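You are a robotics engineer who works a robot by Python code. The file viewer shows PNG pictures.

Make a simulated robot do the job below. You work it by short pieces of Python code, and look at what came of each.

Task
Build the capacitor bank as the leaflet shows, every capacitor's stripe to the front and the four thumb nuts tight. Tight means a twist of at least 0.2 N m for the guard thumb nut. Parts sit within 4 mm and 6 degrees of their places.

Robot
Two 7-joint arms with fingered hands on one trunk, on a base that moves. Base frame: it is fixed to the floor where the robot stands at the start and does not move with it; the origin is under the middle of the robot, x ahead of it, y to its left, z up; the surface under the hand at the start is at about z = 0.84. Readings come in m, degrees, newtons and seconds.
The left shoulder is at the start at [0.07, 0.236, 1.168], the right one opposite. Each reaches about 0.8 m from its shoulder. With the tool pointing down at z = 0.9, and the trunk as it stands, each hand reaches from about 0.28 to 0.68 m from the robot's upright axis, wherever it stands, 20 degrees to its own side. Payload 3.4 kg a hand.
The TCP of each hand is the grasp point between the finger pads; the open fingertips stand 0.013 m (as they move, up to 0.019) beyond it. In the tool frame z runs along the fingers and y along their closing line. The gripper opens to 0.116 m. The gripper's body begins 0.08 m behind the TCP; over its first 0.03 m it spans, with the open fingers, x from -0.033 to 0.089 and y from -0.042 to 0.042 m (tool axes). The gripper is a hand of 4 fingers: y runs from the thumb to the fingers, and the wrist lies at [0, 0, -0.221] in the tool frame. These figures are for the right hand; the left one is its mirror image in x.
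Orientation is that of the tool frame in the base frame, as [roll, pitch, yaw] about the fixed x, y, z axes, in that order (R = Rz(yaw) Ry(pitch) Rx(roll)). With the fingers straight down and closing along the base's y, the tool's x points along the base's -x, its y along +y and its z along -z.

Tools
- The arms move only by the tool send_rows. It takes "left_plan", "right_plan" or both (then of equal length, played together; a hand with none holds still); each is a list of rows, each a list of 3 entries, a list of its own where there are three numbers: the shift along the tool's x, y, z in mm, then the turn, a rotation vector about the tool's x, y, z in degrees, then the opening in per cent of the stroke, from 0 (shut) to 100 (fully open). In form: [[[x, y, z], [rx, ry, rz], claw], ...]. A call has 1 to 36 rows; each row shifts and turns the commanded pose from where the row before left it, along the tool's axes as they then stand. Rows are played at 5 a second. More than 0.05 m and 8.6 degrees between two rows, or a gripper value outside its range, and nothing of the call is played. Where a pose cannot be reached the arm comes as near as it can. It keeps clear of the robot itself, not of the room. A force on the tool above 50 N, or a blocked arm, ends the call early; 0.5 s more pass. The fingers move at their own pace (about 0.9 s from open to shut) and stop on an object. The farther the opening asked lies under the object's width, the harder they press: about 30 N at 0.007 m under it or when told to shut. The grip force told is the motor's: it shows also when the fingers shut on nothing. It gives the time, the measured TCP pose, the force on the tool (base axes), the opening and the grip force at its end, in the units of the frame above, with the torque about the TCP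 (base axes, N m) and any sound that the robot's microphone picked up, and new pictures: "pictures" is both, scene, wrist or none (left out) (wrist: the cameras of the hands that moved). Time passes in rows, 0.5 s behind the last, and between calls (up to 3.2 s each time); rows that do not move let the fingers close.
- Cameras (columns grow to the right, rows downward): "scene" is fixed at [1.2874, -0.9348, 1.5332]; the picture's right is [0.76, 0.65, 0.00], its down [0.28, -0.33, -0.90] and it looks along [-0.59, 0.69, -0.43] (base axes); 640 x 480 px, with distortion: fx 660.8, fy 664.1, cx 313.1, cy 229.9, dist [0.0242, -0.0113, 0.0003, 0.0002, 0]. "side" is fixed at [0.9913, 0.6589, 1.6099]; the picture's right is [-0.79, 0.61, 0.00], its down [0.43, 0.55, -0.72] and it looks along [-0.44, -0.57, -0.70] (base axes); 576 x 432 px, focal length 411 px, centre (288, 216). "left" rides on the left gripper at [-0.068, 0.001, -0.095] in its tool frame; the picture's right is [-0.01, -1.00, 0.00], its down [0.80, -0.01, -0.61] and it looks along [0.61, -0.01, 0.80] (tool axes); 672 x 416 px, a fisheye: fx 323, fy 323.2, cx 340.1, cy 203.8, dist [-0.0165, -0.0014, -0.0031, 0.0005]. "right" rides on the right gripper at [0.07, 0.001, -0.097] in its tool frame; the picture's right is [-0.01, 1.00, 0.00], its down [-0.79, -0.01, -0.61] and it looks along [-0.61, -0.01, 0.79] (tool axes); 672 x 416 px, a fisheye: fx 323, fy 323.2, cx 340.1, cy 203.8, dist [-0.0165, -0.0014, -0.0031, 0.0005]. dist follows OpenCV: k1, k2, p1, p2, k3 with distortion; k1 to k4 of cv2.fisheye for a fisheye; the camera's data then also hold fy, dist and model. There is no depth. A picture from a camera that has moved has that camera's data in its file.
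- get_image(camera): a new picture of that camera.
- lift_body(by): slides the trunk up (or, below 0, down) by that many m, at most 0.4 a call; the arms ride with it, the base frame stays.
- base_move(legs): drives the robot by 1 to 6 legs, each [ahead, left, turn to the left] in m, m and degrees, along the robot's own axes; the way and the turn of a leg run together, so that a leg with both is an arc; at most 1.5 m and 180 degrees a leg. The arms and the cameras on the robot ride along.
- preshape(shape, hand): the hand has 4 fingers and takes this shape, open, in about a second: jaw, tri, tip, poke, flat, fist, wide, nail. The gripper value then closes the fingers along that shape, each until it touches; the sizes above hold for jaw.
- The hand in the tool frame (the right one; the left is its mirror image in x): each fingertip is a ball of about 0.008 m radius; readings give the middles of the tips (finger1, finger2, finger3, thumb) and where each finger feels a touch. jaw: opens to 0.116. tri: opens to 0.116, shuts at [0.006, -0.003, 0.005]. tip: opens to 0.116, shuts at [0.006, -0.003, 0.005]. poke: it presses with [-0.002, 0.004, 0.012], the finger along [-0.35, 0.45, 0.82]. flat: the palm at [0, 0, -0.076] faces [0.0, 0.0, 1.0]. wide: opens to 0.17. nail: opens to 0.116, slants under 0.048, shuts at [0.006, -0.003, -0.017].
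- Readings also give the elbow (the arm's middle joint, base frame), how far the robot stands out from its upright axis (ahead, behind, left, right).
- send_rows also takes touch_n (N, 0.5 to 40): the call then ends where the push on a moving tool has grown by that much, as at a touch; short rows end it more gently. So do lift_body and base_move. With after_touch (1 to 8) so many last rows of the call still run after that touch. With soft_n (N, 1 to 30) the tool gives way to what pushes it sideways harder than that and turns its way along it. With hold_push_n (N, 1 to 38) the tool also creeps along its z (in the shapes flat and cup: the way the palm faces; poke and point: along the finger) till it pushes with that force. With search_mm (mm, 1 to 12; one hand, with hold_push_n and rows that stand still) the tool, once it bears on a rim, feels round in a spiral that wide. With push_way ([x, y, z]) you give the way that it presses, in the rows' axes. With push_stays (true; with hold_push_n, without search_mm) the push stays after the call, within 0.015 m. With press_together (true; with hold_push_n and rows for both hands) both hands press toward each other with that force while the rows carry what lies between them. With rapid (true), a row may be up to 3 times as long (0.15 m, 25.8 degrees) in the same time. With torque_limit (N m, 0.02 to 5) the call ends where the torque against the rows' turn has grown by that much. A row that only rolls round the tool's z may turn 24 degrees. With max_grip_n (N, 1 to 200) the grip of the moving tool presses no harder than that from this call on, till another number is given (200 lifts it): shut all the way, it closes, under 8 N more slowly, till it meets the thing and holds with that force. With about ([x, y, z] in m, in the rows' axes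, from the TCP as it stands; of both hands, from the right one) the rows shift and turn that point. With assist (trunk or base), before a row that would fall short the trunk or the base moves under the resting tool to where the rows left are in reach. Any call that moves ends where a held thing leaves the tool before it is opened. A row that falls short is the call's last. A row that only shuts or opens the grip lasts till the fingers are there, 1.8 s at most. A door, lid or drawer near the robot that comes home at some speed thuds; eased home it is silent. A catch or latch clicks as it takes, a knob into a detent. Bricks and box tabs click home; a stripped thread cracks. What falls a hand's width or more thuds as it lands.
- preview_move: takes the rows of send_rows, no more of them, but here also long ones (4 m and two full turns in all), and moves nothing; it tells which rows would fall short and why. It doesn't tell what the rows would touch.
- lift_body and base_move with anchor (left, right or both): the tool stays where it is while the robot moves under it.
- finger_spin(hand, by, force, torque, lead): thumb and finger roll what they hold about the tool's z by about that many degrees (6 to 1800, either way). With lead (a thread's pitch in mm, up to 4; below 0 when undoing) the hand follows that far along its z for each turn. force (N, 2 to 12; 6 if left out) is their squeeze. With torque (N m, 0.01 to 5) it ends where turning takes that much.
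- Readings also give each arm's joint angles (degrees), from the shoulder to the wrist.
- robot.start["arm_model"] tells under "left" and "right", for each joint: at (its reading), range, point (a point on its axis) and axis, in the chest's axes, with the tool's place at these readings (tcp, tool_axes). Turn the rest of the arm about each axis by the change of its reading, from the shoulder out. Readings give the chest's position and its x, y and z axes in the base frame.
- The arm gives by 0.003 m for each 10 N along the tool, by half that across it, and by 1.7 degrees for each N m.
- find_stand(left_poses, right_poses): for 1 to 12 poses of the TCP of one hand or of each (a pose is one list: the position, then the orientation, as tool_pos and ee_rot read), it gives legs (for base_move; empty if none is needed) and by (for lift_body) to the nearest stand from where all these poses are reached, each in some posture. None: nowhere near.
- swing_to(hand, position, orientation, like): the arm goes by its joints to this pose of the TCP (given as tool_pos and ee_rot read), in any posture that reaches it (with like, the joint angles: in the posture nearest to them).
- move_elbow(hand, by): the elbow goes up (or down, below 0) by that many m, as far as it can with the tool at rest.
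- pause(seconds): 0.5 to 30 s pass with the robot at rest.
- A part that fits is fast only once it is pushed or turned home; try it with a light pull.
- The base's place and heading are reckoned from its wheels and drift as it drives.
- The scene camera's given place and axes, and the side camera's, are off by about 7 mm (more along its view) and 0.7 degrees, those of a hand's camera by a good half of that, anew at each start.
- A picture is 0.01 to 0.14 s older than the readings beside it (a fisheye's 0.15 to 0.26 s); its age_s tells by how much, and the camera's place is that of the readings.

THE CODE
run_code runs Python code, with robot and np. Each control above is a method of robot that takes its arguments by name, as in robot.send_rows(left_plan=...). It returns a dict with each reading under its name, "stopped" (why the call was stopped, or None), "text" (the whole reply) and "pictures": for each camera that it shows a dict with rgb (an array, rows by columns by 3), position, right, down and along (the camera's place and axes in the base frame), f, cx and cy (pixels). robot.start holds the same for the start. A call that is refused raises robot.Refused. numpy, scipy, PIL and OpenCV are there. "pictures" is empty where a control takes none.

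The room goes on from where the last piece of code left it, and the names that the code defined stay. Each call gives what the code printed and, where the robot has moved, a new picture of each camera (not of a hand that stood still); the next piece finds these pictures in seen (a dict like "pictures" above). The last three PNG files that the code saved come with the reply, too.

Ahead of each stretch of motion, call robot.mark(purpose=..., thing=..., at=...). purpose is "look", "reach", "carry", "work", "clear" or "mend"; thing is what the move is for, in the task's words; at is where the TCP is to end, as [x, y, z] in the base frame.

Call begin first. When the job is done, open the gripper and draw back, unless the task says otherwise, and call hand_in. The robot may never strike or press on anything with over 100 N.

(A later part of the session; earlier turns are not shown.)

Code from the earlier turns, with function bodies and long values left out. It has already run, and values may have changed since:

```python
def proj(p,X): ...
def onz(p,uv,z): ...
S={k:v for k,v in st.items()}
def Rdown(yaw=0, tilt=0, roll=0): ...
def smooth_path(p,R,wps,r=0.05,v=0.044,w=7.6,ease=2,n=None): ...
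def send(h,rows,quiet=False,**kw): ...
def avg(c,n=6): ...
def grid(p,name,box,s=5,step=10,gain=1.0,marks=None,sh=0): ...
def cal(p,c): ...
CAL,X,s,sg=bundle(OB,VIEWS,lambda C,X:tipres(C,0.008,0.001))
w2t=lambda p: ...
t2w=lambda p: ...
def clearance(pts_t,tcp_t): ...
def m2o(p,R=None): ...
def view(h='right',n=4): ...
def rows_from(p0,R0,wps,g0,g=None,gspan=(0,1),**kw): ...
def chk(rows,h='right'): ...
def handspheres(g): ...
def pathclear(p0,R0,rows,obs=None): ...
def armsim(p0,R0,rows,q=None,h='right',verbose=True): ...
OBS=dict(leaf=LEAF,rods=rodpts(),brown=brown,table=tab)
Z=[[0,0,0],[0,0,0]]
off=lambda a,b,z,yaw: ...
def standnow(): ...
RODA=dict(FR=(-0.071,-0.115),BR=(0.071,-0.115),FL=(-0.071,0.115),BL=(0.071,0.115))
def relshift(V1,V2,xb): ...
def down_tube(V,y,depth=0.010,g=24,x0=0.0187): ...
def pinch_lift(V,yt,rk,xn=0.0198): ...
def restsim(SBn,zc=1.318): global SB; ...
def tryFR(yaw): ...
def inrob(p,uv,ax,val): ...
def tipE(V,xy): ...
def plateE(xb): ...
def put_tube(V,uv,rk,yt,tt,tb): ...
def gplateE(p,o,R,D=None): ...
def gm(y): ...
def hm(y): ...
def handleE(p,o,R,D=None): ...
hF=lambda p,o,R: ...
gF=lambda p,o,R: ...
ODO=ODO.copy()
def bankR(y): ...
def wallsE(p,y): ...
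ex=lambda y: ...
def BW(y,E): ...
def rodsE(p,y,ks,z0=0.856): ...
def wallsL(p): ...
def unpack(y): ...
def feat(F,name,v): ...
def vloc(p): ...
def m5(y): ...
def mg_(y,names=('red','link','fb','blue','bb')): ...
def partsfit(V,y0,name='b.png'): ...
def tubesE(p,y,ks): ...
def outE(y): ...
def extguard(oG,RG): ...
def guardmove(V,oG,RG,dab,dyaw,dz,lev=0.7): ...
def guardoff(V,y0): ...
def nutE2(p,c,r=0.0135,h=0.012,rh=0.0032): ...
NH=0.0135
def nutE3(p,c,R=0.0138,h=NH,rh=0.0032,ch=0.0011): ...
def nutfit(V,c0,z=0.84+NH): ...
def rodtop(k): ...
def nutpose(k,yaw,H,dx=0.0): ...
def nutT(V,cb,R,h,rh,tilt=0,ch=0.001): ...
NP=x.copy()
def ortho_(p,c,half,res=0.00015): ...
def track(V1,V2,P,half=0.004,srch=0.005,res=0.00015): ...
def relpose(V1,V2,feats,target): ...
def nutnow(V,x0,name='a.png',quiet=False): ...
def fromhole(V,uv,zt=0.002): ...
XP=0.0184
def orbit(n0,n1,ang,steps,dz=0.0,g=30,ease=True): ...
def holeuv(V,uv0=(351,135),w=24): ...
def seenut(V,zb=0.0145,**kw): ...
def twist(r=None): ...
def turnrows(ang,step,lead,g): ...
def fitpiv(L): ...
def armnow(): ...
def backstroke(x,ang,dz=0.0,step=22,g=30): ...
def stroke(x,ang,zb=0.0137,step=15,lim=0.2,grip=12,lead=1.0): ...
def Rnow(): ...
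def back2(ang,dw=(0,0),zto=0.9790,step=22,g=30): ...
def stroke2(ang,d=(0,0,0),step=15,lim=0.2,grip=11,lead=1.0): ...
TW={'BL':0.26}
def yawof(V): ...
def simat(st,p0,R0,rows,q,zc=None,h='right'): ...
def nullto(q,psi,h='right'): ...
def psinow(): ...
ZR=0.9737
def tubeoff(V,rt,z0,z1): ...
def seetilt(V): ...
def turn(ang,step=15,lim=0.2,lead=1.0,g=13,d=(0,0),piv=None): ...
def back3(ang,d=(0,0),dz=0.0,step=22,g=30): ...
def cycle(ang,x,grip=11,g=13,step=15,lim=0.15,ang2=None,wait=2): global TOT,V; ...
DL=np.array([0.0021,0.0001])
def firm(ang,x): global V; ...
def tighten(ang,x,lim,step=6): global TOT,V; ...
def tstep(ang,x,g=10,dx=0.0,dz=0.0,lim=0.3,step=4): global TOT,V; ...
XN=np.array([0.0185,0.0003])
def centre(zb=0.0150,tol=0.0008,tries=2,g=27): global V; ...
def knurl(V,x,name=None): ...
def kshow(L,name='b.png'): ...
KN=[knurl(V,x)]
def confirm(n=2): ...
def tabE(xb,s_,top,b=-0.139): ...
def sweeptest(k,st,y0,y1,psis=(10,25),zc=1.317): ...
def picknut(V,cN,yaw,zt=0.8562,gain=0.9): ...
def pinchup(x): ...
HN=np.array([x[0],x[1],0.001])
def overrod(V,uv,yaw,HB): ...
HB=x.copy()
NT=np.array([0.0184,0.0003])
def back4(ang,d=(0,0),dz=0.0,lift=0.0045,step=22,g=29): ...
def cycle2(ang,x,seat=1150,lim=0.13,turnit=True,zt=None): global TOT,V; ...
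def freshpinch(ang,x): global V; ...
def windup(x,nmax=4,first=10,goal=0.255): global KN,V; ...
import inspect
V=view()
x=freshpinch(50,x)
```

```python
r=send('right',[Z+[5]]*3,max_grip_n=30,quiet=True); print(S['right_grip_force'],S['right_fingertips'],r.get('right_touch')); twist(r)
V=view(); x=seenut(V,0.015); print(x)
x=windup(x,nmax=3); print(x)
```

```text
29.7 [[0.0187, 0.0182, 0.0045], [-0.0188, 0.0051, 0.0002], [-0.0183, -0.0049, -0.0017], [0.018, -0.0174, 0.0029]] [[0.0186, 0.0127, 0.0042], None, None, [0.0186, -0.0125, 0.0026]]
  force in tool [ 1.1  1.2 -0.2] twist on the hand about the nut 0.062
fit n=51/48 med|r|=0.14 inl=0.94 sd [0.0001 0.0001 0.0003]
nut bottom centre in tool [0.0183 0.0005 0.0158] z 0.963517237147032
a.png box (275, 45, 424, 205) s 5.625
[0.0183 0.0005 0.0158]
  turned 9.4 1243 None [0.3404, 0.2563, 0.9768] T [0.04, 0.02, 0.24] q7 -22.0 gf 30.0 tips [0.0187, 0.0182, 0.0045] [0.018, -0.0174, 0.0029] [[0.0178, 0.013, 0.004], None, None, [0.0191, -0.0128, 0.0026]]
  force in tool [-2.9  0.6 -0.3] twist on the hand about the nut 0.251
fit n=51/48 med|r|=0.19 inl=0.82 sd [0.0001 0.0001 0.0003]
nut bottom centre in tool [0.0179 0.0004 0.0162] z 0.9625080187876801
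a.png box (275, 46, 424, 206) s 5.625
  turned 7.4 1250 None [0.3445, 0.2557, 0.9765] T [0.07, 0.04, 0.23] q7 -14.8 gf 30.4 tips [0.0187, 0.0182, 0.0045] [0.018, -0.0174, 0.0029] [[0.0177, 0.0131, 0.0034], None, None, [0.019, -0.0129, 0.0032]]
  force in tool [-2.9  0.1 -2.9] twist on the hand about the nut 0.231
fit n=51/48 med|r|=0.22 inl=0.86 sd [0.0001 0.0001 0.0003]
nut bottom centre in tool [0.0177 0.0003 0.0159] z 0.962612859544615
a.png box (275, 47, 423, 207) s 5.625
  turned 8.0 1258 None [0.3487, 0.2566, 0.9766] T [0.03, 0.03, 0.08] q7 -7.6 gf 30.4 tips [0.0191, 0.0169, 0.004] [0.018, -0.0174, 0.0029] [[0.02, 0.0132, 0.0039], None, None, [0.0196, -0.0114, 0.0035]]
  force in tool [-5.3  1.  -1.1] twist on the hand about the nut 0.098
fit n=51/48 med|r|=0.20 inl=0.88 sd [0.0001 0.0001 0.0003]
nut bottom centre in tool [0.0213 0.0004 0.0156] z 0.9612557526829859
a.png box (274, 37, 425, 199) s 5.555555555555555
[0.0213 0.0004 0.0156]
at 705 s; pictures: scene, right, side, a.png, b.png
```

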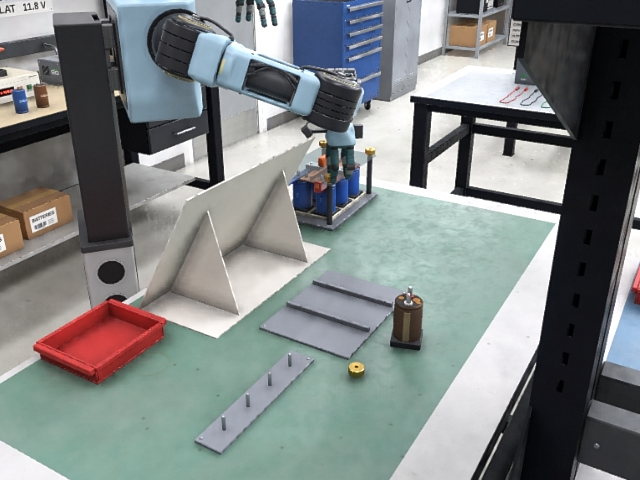

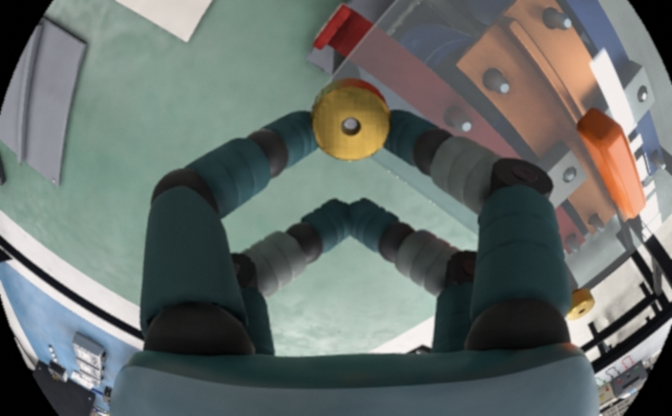

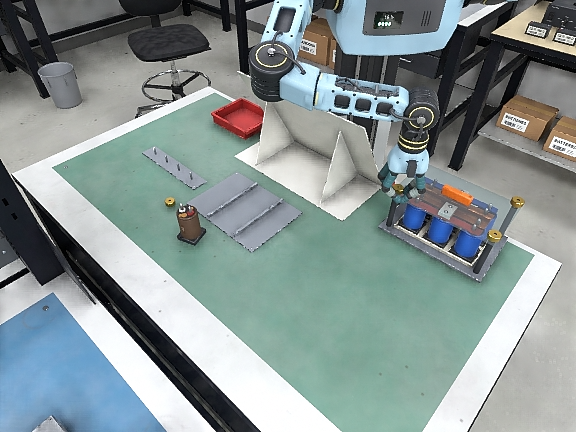

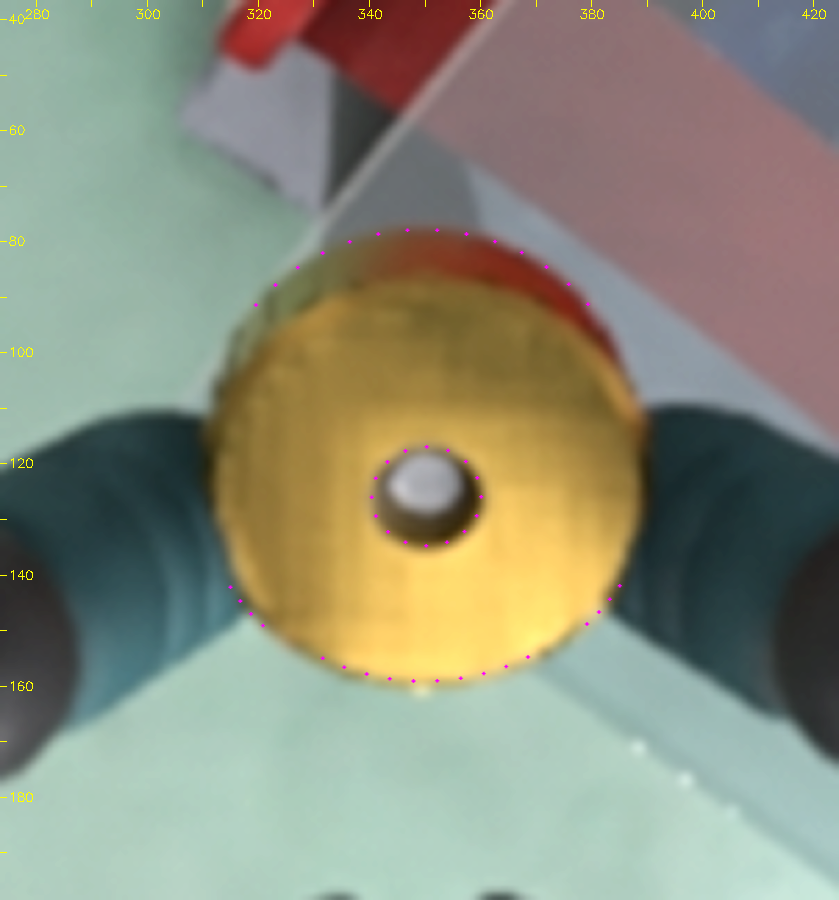

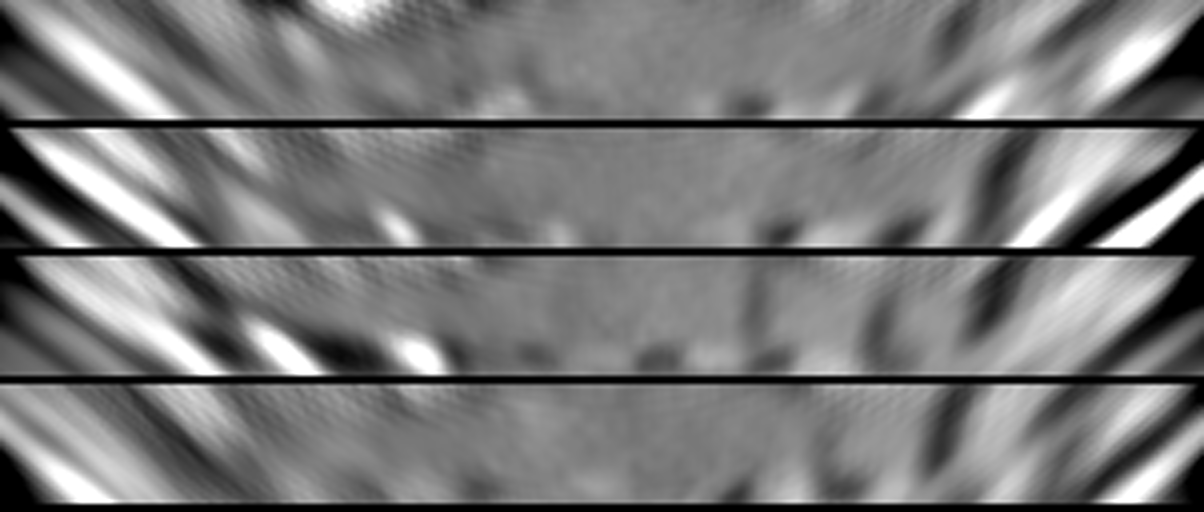

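```python
print(S.get('text'))
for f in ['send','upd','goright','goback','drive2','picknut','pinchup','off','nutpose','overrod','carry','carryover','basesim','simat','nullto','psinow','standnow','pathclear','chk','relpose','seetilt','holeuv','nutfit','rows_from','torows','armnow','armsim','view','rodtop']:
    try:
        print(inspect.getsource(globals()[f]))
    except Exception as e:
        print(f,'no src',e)
print(X['N4'],OBS,NH,NP,HN,HB,ZR,ODO)
```

```text
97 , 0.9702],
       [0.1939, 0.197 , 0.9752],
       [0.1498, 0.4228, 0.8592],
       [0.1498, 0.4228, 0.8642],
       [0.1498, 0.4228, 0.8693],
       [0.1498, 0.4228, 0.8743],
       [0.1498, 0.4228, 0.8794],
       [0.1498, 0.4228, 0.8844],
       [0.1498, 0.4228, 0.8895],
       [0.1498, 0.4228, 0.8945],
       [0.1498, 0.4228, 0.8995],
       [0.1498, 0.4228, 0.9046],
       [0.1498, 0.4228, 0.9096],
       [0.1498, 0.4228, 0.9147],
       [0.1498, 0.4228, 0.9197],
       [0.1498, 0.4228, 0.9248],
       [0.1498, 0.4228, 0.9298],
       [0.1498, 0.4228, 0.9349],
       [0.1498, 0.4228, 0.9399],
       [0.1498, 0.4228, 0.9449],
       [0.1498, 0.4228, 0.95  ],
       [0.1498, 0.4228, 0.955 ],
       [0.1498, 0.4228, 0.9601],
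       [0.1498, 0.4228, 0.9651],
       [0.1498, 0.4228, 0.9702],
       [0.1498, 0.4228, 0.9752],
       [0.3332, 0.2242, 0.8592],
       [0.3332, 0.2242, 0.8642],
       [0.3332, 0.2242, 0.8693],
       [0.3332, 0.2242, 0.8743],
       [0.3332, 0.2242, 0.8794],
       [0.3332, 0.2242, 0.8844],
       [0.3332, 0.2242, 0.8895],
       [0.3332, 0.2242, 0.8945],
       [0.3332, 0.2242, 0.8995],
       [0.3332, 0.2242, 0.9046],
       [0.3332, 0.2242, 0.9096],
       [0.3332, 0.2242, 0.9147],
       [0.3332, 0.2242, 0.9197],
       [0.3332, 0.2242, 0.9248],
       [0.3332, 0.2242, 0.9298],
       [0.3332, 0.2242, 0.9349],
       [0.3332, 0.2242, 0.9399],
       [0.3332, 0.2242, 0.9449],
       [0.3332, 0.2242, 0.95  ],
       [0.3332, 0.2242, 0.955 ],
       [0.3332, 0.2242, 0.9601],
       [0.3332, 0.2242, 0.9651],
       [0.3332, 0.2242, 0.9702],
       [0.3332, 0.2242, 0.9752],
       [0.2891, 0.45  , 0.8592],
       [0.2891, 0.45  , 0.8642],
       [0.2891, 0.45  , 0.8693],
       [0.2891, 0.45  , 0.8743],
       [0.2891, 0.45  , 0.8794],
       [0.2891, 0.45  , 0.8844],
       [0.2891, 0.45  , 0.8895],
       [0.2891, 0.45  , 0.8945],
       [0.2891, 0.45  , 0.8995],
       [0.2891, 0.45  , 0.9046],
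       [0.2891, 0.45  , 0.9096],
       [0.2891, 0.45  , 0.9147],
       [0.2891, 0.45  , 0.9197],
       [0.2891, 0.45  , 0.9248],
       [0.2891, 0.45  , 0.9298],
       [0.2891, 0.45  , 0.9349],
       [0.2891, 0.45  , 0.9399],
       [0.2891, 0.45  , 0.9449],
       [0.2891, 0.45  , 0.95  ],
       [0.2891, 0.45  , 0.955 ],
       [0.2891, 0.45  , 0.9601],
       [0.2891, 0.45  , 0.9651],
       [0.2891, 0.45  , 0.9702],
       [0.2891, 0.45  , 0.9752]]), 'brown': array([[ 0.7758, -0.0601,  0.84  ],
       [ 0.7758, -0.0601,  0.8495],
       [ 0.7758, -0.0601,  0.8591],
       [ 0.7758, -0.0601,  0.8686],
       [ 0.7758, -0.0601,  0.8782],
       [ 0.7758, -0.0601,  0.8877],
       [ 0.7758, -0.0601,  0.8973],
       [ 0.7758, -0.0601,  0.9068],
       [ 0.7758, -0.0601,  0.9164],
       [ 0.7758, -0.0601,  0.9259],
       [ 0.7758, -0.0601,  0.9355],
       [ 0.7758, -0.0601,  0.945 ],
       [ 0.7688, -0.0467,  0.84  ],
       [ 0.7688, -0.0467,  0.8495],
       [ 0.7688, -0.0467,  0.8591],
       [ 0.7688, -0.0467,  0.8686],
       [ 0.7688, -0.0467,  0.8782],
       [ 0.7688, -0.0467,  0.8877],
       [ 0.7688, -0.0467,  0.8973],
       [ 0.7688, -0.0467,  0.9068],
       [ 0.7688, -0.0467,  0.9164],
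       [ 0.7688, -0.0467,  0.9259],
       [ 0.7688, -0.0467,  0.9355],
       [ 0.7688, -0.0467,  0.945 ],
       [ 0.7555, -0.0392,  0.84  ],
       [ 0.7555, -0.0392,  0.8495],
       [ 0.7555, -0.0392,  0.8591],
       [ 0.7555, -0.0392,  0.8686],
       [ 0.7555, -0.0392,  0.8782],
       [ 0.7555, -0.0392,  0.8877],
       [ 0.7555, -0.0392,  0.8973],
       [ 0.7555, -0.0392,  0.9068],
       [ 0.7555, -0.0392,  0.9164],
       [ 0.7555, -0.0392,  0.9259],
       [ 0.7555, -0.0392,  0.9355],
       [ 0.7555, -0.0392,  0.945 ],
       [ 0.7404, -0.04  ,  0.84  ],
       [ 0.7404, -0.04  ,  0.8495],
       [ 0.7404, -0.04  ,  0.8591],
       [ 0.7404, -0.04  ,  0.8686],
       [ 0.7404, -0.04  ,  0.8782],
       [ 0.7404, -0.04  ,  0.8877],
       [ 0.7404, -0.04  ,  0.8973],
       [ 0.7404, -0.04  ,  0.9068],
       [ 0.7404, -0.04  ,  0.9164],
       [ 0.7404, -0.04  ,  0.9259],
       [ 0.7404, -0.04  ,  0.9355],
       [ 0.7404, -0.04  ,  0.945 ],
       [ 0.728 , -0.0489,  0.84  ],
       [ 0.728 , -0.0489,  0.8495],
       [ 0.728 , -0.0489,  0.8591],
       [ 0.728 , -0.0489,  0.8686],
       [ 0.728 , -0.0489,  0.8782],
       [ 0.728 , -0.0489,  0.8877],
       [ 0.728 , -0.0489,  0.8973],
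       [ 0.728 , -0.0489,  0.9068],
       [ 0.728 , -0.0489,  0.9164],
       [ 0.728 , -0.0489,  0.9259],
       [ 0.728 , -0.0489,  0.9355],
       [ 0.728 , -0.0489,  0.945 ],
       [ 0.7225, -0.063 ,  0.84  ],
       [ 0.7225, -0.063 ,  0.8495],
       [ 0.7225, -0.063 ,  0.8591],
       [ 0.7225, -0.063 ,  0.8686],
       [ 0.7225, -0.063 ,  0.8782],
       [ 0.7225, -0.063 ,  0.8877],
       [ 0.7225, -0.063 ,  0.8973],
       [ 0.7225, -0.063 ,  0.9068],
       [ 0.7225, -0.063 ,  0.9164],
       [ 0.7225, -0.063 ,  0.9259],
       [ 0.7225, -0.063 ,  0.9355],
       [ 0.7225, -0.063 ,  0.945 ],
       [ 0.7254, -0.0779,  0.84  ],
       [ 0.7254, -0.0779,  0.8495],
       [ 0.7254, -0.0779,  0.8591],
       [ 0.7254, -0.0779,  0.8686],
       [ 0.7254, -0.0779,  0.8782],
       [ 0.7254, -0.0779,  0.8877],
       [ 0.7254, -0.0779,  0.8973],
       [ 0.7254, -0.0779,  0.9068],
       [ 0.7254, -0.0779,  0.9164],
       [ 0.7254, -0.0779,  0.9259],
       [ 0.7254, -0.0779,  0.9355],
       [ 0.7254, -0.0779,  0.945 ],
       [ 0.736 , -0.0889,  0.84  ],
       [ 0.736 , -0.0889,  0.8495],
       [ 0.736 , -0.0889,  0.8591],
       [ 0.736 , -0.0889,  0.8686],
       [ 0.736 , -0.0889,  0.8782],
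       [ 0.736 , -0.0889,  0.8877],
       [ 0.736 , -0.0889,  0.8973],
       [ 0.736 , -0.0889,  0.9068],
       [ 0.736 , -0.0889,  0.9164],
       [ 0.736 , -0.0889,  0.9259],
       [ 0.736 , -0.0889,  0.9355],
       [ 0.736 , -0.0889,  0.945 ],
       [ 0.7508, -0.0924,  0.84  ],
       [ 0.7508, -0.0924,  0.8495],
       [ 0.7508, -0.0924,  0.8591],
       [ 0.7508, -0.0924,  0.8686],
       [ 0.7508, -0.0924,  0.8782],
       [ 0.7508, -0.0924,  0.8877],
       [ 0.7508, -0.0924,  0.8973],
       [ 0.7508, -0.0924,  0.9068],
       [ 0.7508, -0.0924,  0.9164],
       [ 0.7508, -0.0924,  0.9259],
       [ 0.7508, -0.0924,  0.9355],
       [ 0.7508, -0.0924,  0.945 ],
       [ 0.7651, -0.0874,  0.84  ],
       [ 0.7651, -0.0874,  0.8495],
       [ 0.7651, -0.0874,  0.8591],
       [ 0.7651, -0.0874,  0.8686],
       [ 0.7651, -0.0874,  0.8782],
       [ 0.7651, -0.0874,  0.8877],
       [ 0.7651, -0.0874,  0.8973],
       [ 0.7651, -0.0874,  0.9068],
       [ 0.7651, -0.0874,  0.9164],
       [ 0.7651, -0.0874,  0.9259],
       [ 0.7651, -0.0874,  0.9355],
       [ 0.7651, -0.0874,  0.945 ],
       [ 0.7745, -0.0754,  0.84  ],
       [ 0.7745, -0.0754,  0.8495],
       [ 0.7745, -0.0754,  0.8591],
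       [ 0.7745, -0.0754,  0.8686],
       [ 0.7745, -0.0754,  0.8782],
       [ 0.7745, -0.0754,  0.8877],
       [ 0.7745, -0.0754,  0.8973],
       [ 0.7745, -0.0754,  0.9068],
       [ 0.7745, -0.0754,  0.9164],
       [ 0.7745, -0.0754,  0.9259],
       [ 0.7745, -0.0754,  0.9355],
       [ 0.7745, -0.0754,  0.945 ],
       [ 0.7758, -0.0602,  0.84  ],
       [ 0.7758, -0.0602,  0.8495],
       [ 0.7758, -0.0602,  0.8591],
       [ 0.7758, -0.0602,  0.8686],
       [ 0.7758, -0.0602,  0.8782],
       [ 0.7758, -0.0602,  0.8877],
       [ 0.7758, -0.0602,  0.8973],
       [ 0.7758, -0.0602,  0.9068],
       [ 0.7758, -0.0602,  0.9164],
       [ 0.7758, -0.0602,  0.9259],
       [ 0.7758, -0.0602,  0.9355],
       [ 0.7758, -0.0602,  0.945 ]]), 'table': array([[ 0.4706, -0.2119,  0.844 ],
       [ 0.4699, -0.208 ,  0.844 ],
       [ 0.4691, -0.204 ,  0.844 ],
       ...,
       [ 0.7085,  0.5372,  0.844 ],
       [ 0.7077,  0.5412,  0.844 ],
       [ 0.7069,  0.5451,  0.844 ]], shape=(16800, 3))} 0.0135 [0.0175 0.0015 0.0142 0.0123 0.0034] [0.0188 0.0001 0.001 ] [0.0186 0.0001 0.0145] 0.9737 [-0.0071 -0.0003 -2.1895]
at 705 s; pictures: none, as the robot has not moved
```

```python
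TW['BR']=0.24
sc=cal(avg('scene',10),'scene'); sd=cal(avg('side',10),'side')
for p,n in((sc,'a.png'),(sd,'b.png')):
    uv=proj(p,np.array([t2w([0.688,-0.337,0.8535])]))[0]; print(uv)
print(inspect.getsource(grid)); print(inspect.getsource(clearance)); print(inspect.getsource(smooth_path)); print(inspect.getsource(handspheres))
print(standnow(),psinow(),w2t(V['tp']),yawof(V['tR']) if 'yawof' in globals() else None)
```

```text
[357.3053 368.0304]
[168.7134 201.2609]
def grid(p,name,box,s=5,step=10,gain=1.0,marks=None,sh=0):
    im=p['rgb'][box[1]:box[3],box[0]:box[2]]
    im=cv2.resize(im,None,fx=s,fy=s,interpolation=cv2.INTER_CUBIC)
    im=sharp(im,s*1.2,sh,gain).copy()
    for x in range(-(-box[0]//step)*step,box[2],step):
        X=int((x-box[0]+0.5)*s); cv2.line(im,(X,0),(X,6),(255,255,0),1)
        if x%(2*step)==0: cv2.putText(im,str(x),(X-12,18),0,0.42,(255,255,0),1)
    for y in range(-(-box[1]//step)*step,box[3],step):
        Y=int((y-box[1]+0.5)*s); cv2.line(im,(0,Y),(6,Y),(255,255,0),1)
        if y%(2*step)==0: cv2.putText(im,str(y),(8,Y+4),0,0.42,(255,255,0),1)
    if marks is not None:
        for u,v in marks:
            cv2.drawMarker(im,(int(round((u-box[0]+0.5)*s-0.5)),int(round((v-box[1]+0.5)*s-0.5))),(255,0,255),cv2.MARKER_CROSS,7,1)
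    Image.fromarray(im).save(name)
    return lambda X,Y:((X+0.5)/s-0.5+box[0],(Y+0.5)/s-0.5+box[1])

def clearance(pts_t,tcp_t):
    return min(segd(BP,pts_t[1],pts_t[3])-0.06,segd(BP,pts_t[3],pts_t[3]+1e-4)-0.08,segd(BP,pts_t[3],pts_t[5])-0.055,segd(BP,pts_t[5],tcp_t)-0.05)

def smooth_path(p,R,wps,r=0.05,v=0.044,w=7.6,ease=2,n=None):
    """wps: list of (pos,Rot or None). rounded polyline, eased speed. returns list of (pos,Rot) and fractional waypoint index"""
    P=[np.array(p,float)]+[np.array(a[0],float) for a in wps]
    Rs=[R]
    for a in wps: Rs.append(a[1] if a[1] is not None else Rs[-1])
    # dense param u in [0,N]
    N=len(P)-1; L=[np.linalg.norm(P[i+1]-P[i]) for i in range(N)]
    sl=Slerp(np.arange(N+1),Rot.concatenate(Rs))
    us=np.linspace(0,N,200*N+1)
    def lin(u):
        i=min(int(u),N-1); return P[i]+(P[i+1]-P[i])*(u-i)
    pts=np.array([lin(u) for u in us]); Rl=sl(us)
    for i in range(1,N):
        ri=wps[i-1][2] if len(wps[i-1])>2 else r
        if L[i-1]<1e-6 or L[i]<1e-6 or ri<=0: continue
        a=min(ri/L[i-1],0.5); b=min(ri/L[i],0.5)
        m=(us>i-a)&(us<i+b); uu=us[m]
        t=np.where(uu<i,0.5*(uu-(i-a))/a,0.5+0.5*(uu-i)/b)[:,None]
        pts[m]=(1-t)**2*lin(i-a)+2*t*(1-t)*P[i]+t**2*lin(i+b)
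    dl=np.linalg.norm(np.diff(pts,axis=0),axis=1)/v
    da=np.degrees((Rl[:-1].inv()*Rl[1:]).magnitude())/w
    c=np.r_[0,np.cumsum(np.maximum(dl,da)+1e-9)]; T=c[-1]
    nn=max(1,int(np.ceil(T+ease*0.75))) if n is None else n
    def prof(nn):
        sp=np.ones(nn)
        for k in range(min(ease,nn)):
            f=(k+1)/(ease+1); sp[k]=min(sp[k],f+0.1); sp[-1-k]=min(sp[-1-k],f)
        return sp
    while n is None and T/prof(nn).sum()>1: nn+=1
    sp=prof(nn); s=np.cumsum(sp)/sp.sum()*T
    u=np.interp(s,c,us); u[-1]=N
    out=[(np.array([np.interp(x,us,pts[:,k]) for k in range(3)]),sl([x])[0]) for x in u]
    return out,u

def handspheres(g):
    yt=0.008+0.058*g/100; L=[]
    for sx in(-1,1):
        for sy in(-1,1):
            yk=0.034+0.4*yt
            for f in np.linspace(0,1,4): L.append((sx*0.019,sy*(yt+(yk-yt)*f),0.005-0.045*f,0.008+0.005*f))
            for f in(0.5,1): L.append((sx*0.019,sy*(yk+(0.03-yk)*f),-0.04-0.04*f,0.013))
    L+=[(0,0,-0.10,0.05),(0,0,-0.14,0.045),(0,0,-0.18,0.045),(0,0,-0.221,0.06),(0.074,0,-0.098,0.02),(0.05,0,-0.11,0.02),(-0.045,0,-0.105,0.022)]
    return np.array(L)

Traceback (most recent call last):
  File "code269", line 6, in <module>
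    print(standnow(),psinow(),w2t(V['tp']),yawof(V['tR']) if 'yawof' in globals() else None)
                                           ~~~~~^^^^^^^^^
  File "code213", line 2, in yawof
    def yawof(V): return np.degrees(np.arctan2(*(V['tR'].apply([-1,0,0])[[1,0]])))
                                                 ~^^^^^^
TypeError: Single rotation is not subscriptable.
at 705 s; pictures: none, as the robot has not moved
```

```python
V=view()
print(standnow(),psinow(),w2t(V['tp']),yawof(V)-11.3)
grid(sc,'a.png',(327,338,387,398),s=12,marks=proj(sc,np.array([t2w([0.688,-0.337,0.8535])])))
grid(sd,'b.png',(144,176,194,226),s=14,marks=proj(sd,np.array([t2w([0.688,-0.337,0.8535])])))
q0=np.array(S['right_joint angles']); st=standnow()
np.set_printoptions(linewidth=200)
for yaw in (10,-10,-30):
    a,b,z,_=off(0.688,-0.337,0.895,yaw); y0=yawof(V)
    wps=[(np.r_[V['tp'][:2],1.02],V['tR'],0.03),(t2w([0.52,0.15,1.03]),Rdown(y0-5),0.08),(t2w([0.62,-0.20,1.01]),Rdown((yaw+11.3)*0.8+y0*0.2),0.08),(t2w([a-0.005,b,0.95]),Rdown(yaw+11.3),0.04),(t2w([a,b,z]),Rdown(yaw+11.3))]
    rows=rows_from(V['tp'],V['tR'],wps,29,34,(0.4,0.8),w=8.2); print(yaw,len(rows)); pathclear(V['tp'],V['tR'],rows,OBS); ac,q=armsim(V['tp'],V['tR'],rows)
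    print(robot.preview_move(right_plan=rows)['text'][:300])
    print(simat(st,V['tp'],V['tR'],rows,q0)[::2].round())
```

```text
(np.float64(0.05279012766596842), np.float64(-0.11939085653219099), np.float64(49.11047544070817), 1.3223) -10.69863980103504 [0.3911 0.1698 0.9769] 36.55854041906983
10 19
clearance mm,row,sphere {'leaf': (43, 3, 28), 'rods': (18, 0, 12), 'brown': (29, 15, 6), 'table': (38, 18, 6)}
arm clearance mm 61 row 0 Dmax 0.487 q end [  59.   96. -104.   77.  106.  -48.  -77.] psi 39 elbow [ 0.4846 -0.4003  1.3144]
every row is in reach
right fingertips at the last pose, as now bent (base frame): [[0.745, -0.156, 0.894], [0.785, -0.152, 0.898], [0.789, -0.161, 0.899], [0.76, -0.187, 0.895]]
[[  61.  -11.  515. -108. 1229.   69.   29.  -87.   98.   70.  -86.   -7.    0.]
 [  63.  -11.  524. -115. 1248.   72.   31.  -83.  101.   75.  -90.   -8.    0.]
 [  91.   -9.  539. -152. 1259.   73.   40.  -81.   96.   77.  -89.  -18.    0.]
 [ 109.   -6.  550. -221. 1267.   72.   54.  -80.  103.   79.  -87.  -21.    0.]
 [ 130.   -1.  540. -300. 1283.   69.   71.  -80.  113.   80.  -83.  -24.    0.]
 [ 150.    6.  511. -367. 1307.   66.   87.  -81.  118.   82.  -78.  -30.    0.]
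 [ 162.   13.  473. -414. 1334.   63.  101.  -83.  118.   85.  -71.  -40.    0.]
 [ 169.   21.  451. -432. 1347.   62.  108.  -88.  110.   90.  -64.  -52.    0.]
 [ 167.   28.  455. -429. 1342.   61.  106.  -94.   94.   97.  -58.  -66.    0.]
 [ 156.   36.  479. -408. 1320.   59.   98. -102.   80.  104.  -50.  -75.    0.]]
-10 19
clearance mm,row,sphere {'leaf': (43, 3, 28), 'rods': (18, 0, 12), 'brown': (30, 14, 6), 'table': (39, 18, 18)}
arm clearance mm 61 row 0 Dmax 0.489 q end [  59.   96. -104.   77.  107.  -48.  -58.] psi 39 elbow [ 0.4837 -0.4014  1.3151]
every row is in reach
right fingertips at the last pose, as now bent (base frame): [[0.751, -0.155, 0.894], [0.79, -0.164, 0.898], [0.79, -0.174, 0.899], [0.754, -0.188, 0.895]]
[[  61.  -11.  515. -108. 1229.   69.   29.  -87.   98.   70.  -86.   -7.    0.]
 [  63.  -11.  524. -116. 1248.   72.   31.  -83.  101.   75.  -90.   -8.    0.]
 [  92.   -9.  540. -153. 1259.   73.   40.  -81.   96.   77.  -89.  -18.    0.]
 [ 110.   -6.  549. -223. 1267.   71.   55.  -80.  103.   79.  -87.  -18.    0.]
 [ 131.   -1.  539. -302. 1283.   68.   72.  -80.  113.   80.  -83.  -17.    0.]
 [ 150.    6.  509. -369. 1308.   65.   88.  -80.  118.   82.  -77.  -20.    0.]
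 [ 163.   14.  472. -415. 1335.   63.  102.  -83.  118.   85.  -71.  -26.    0.]
 [ 170.   21.  450. -433. 1348.   61.  108.  -88.  110.   90.  -64.  -36.    0.]
 [ 168.   28.  454. -430. 1344.   60.  107.  -94.   94.   97.  -58.  -48.    0.]
 [ 157.   37.  478. -409. 1321.   59.   99. -102.   79.  105.  -50.  -56.    0.]]
-30 19
clearance mm,row,sphere {'leaf': (43, 3, 28), 'rods': (18, 0, 12), 'brown': (35, 14, 6), 'table': (40, 18, 18)}
arm clearance mm 61 row 0 Dmax 0.488 q end [  58.   97. -104.   77.  108.  -47.  -39.] psi 40 elbow [ 0.4817 -0.4036  1.3166]
every row is in reach
right fingertips at the last pose, as now bent (base frame): [[0.757, -0.155, 0.894], [0.79, -0.177, 0.898], [0.787, -0.187, 0.899], [0.748, -0.188, 0.895]]
[[  61.  -11.  515. -108. 1229.   69.   29.  -87.   98.   70.  -86.   -7.    0.]
 [  63.  -10.  524. -116. 1248.   72.   31.  -83.  101.   75.  -90.   -8.    0.]
 [  92.   -8.  540. -153. 1259.   73.   40.  -81.   96.   77.  -89.  -18.    0.]
 [ 110.   -6.  549. -224. 1267.   71.   55.  -80.  104.   78.  -87.  -15.    0.]
 [ 131.   -1.  538. -304. 1283.   68.   72.  -79.  114.   80.  -83.  -10.    0.]
 [ 151.    6.  508. -371. 1309.   65.   88.  -80.  119.   82.  -77.   -9.    0.]
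 [ 164.   14.  471. -416. 1336.   62.  102.  -83.  118.   86.  -70.  -12.    0.]
 [ 170.   22.  449. -433. 1350.   61.  109.  -88.  109.   90.  -63.  -19.    0.]
 [ 168.   29.  451. -432. 1345.   60.  108.  -94.   94.   98.  -57.  -30.    0.]
 [ 157.   38.  476. -411. 1323.   59.   99. -102.   79.  106.  -49.  -37.    0.]]
at 705 s; pictures: scene, side, a.png, b.png
```

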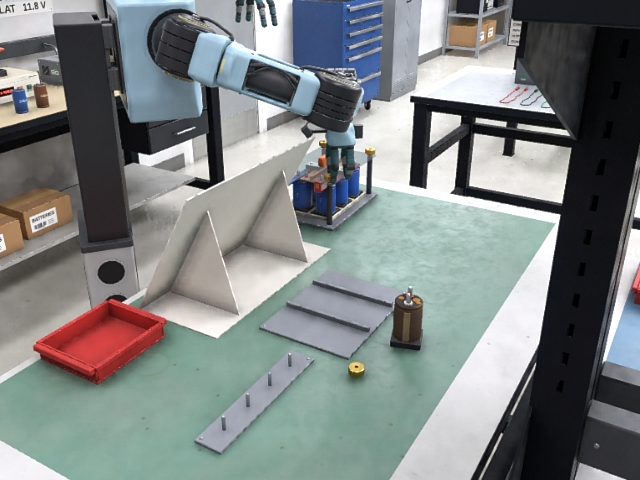

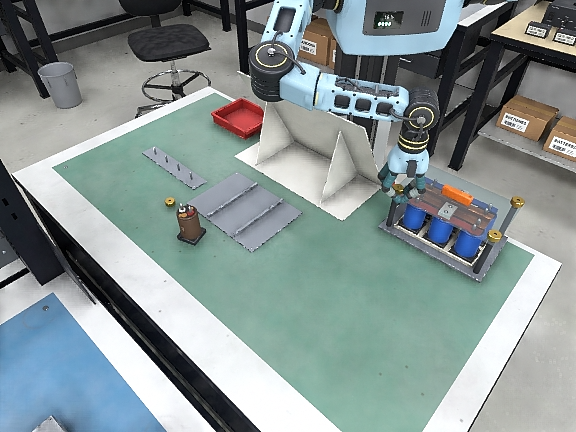

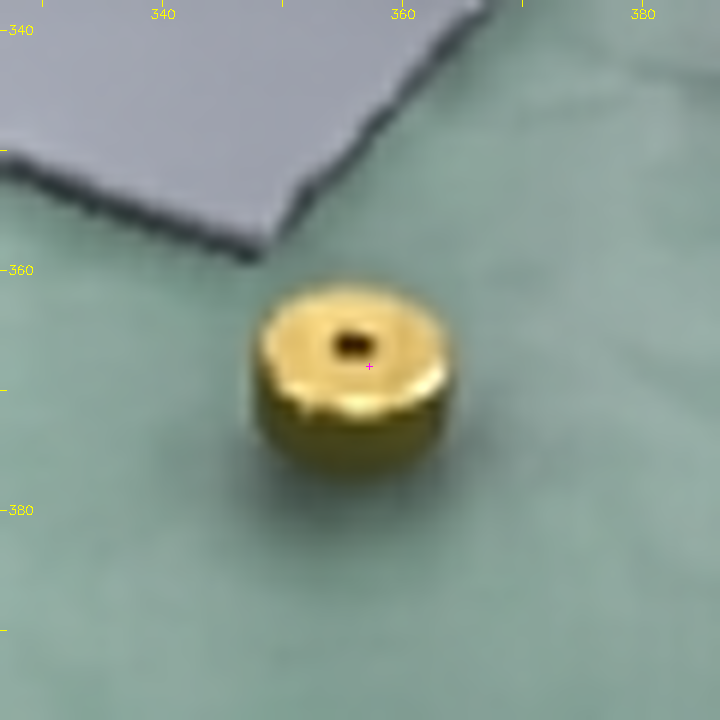

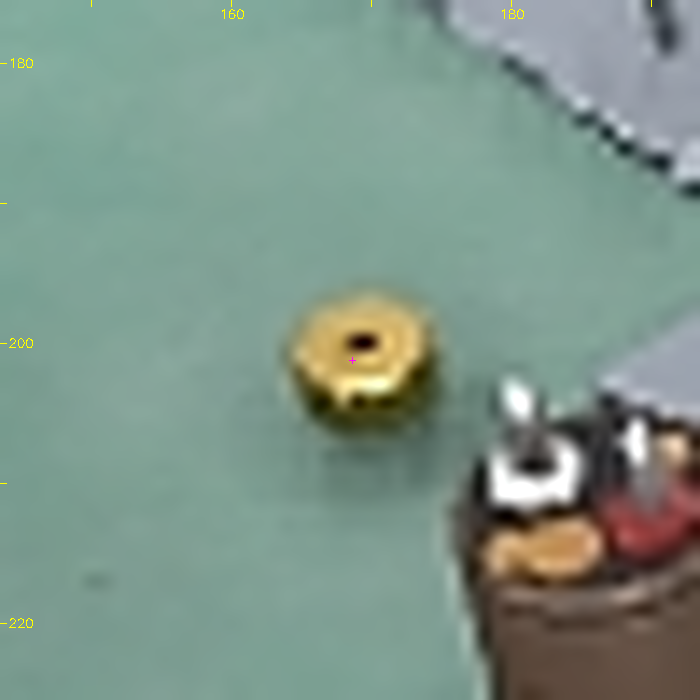

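```python
for p,uv in((sc,(355.9,366.2)),(sd,(169.4,199.9))): print(w2t(onz(p,np.array(uv),0.84+NH)))
for uv in((348.3,358),(327,350.5),(366,337.5)): print('rack',w2t(onz(sc,np.array(uv),0.844)))
print('brown',w2t(onz(sc,np.array((407,344)),0.845)))
N4=(0.686,-0.338); yawN=20
a,b,z,_=off(*N4,0.895,yawN); y0=yawof(V)
wpsN=[(np.r_[V['tp'][:2],1.02],V['tR'],0.03),(t2w([0.52,0.16,1.03]),Rdown(y0-3),0.08),(t2w([0.61,-0.24,1.01]),Rdown((yawN+11.3)*0.8+y0*0.2),0.08),(t2w([a-0.008,b-0.004,0.95]),Rdown(yawN+11.3),0.04),(t2w([a,b,z]),Rdown(yawN+11.3))]
rows=rows_from(V['tp'],V['tR'],wpsN,29,34,(0.4,0.8),w=8.2); print(len(rows)); pathclear(V['tp'],V['tR'],rows,OBS); ac,qN=armsim(V['tp'],V['tR'],rows); chk(rows)
# way back with the nut
pN=t2w([a,b,0.8562]); RN=Rdown(yawN+11.3)
HN=np.array([0.0186,0.0001,0.001]); print(RODA.keys() if hasattr(RODA,'keys') else RODA)
```

```text
[ 0.6839 -0.3337  0.8535]
[ 0.6834 -0.3401  0.8535]
rack [ 0.6567 -0.3077  0.844 ]
rack [ 0.6141 -0.3063  0.844 ]
rack [ 0.6566 -0.2368  0.844 ]
brown [ 0.7295 -0.2209  0.845 ]
19
clearance mm,row,sphere {'leaf': (47, 2, 28), 'rods': (18, 0, 12), 'brown': (33, 18, 9), 'table': (38, 18, 6)}
arm clearance mm 61 row 0 Dmax 0.484 q end [  60.   96. -105.   78.  105.  -48.  -85.] psi 38 elbow [ 0.4833 -0.4019  1.3148]
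dict_keys(['FR', 'BR', 'FL', 'BL'])
at 705 s; pictures: scene, side
```

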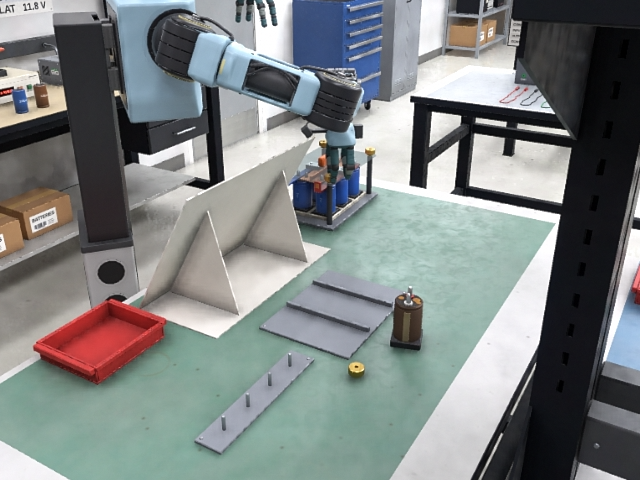

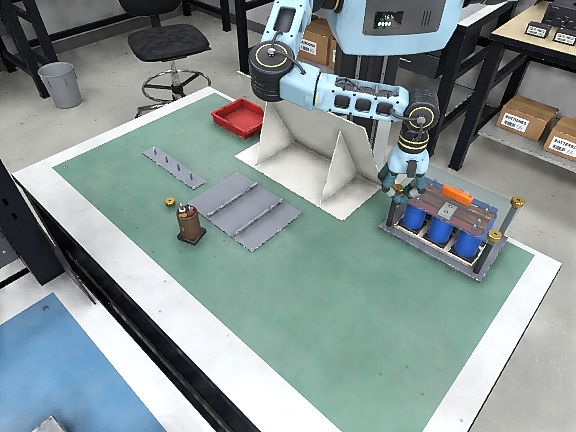

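```python
N4=(0.684,-0.337); yawN=15
a,b,z,_=off(*N4,0.895,yawN); y0=yawof(V)
robot.mark(purpose='clear',thing='back right thumb nut',at=[float(v) for v in m2o(np.r_[V['tp'][:2],1.02])])
r=send('right',[Z+[29]],max_grip_n=11,quiet=True); print(S['right_ft_force'],S['right_wrist_torque'],S['right_fingertips'],r.get('right_touch')); twist(r)
V=view()
wpsN=[(np.r_[V['tp'][:2],1.02],V['tR'],0.03),(t2w([0.52,0.16,1.03]),Rdown(y0-3),0.08),(t2w([0.61,-0.24,1.01]),Rdown((yawN+11.3)*0.8+y0*0.2),0.08),(t2w([a-0.008,b-0.004,0.95]),Rdown(yawN+11.3),0.04),(t2w([a,b,z]),Rdown(yawN+11.3))]
rows=rows_from(V['tp'],V['tR'],wpsN,29,34,(0.4,0.8),w=8.2); cl=pathclear(V['tp'],V['tR'],rows,OBS); ac,qN=armsim(V['tp'],V['tR'],rows); chk(rows)
assert cl['leaf'][0]>25 and cl['brown'][0]>25 and ac>0.04
robot.mark(purpose='reach',thing='last thumb nut',at=[float(v) for v in m2o(t2w([a,b,0.8562]))])
r=send('right',rows); print(S['right_joint angles'],psinow()); twist(r)
V=view(); print(w2t(V['tp']))
uv=holeuv(V,(350,105)); cN=nutfit(V,onz(V,uv,0.84+NH)); print(uv)
```

```text
[0.5, 0.5, -0.6] [0.0, 0.02, 0.02] [[0.0182, 0.0252, 0.0039], [-0.0186, 0.0242, 0.0037], [-0.0191, -0.0239, 0.0037], [0.0178, -0.0249, 0.0035]] None
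  force in tool [-1.1  0.5  0.2] twist on the hand about the nut 0.029
clearance mm,row,sphere {'leaf': (48, 2, 28), 'rods': (18, 0, 12), 'brown': (34, 18, 9), 'table': (38, 18, 6)}
arm clearance mm 62 row 0 Dmax 0.484 q end [  60.   96. -105.   78.  105.  -48.  -80.] psi 38 elbow [ 0.4815 -0.4034  1.3142]
t 712.5 stopped None
right pos [0.7642, -0.1622, 0.8966] rot [-179.8, 0.1, -151.8] F [0.3, -0.3, 0.4] T [-0.04, 0.01, 0.0] w 0.0395 gf 0.0 q [60.4, 96.4, -105.6, 79.5, 104.1, -46.6, -78.6] elb [0.5702, -0.2821, 1.3238]
  > right joints allow a turn about the tool's z of: [250.0, -90.0]
[60.4, 96.4, -105.6, 79.5, 104.1, -46.6, -78.6] 38.360489766433275
  force in tool [-0.1 -0.4 -0.4] twist on the hand about the nut -0.007
[ 0.6977 -0.3349  0.8974]
fit n=38/38 med|r|=0.15 inl=0.79 sd [0.0001 0.0001 0.0001 0.0001]
nut [ 0.6868 -0.338   0.8535] R [0.0139 0.0033] in tool [ 0.0114 -0.      0.0439]
[347. 110.]
at 713 s; pictures: scene, right, side
```

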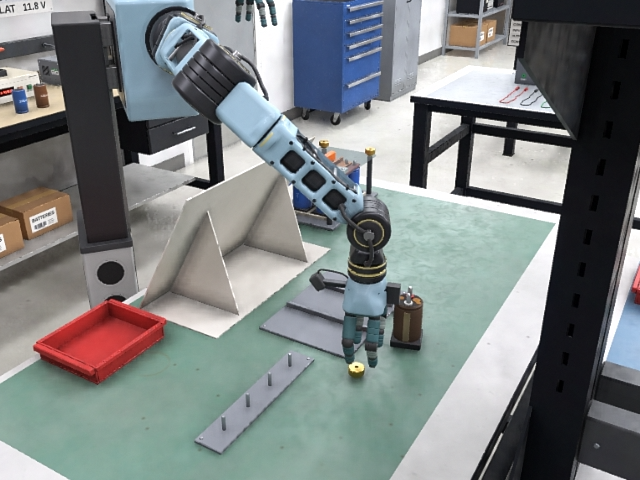

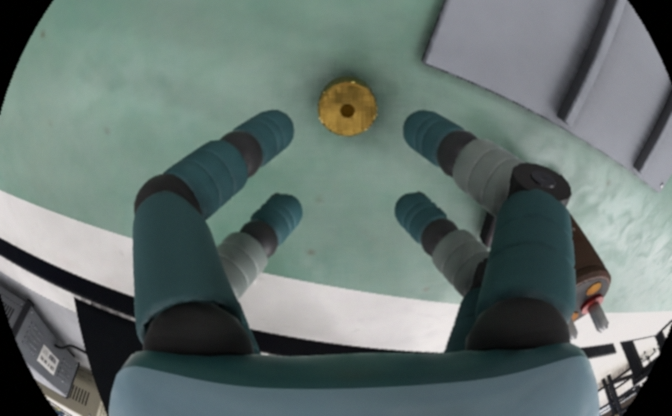

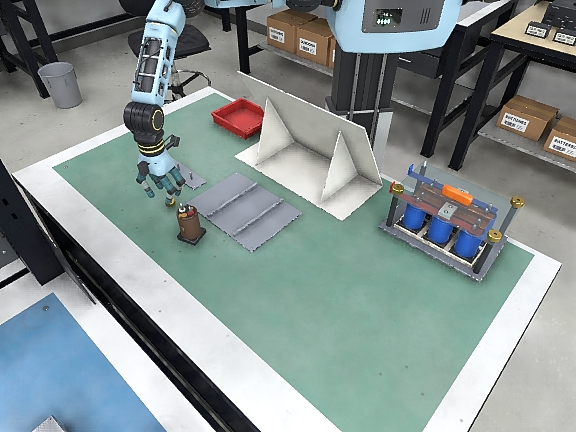

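```python
r=picknut(V,cN,yawN); print(r['stopped'],r.get('right_touch'))
V=view(); x=seenut(V,0.0155); print(w2t(V['tp']))
```

```text
shift [6.0756 2.4924] dz 0.04119303033732635
t 714.8 stopped None
right pos [0.772, -0.1588, 0.8539] rot [180.0, -0.1, -151.3] F [-0.2, -0.6, -0.8] T [0.0, 0.0, 0.01] w 0.0395 gf 0.0 q [56.5, 87.8, -109.2, 69.3, 113.5, -41.2, -85.1] elb [0.5828, -0.2532, 1.2998]
  > right joints allow a turn about the tool's z of: [250.0, -80.0]
None None
fit n=48/48 med|r|=0.18 inl=0.98 sd [0.0001 0.0001 0.0003]
nut bottom centre in tool [ 0.0184 -0.0003  0.0163] z 0.8392145127391271
a.png box (273, 45, 422, 204) s 5.660377358490566
[ 0.7059 -0.333   0.8555]
at 715 s; pictures: scene, right, side, a.png
```

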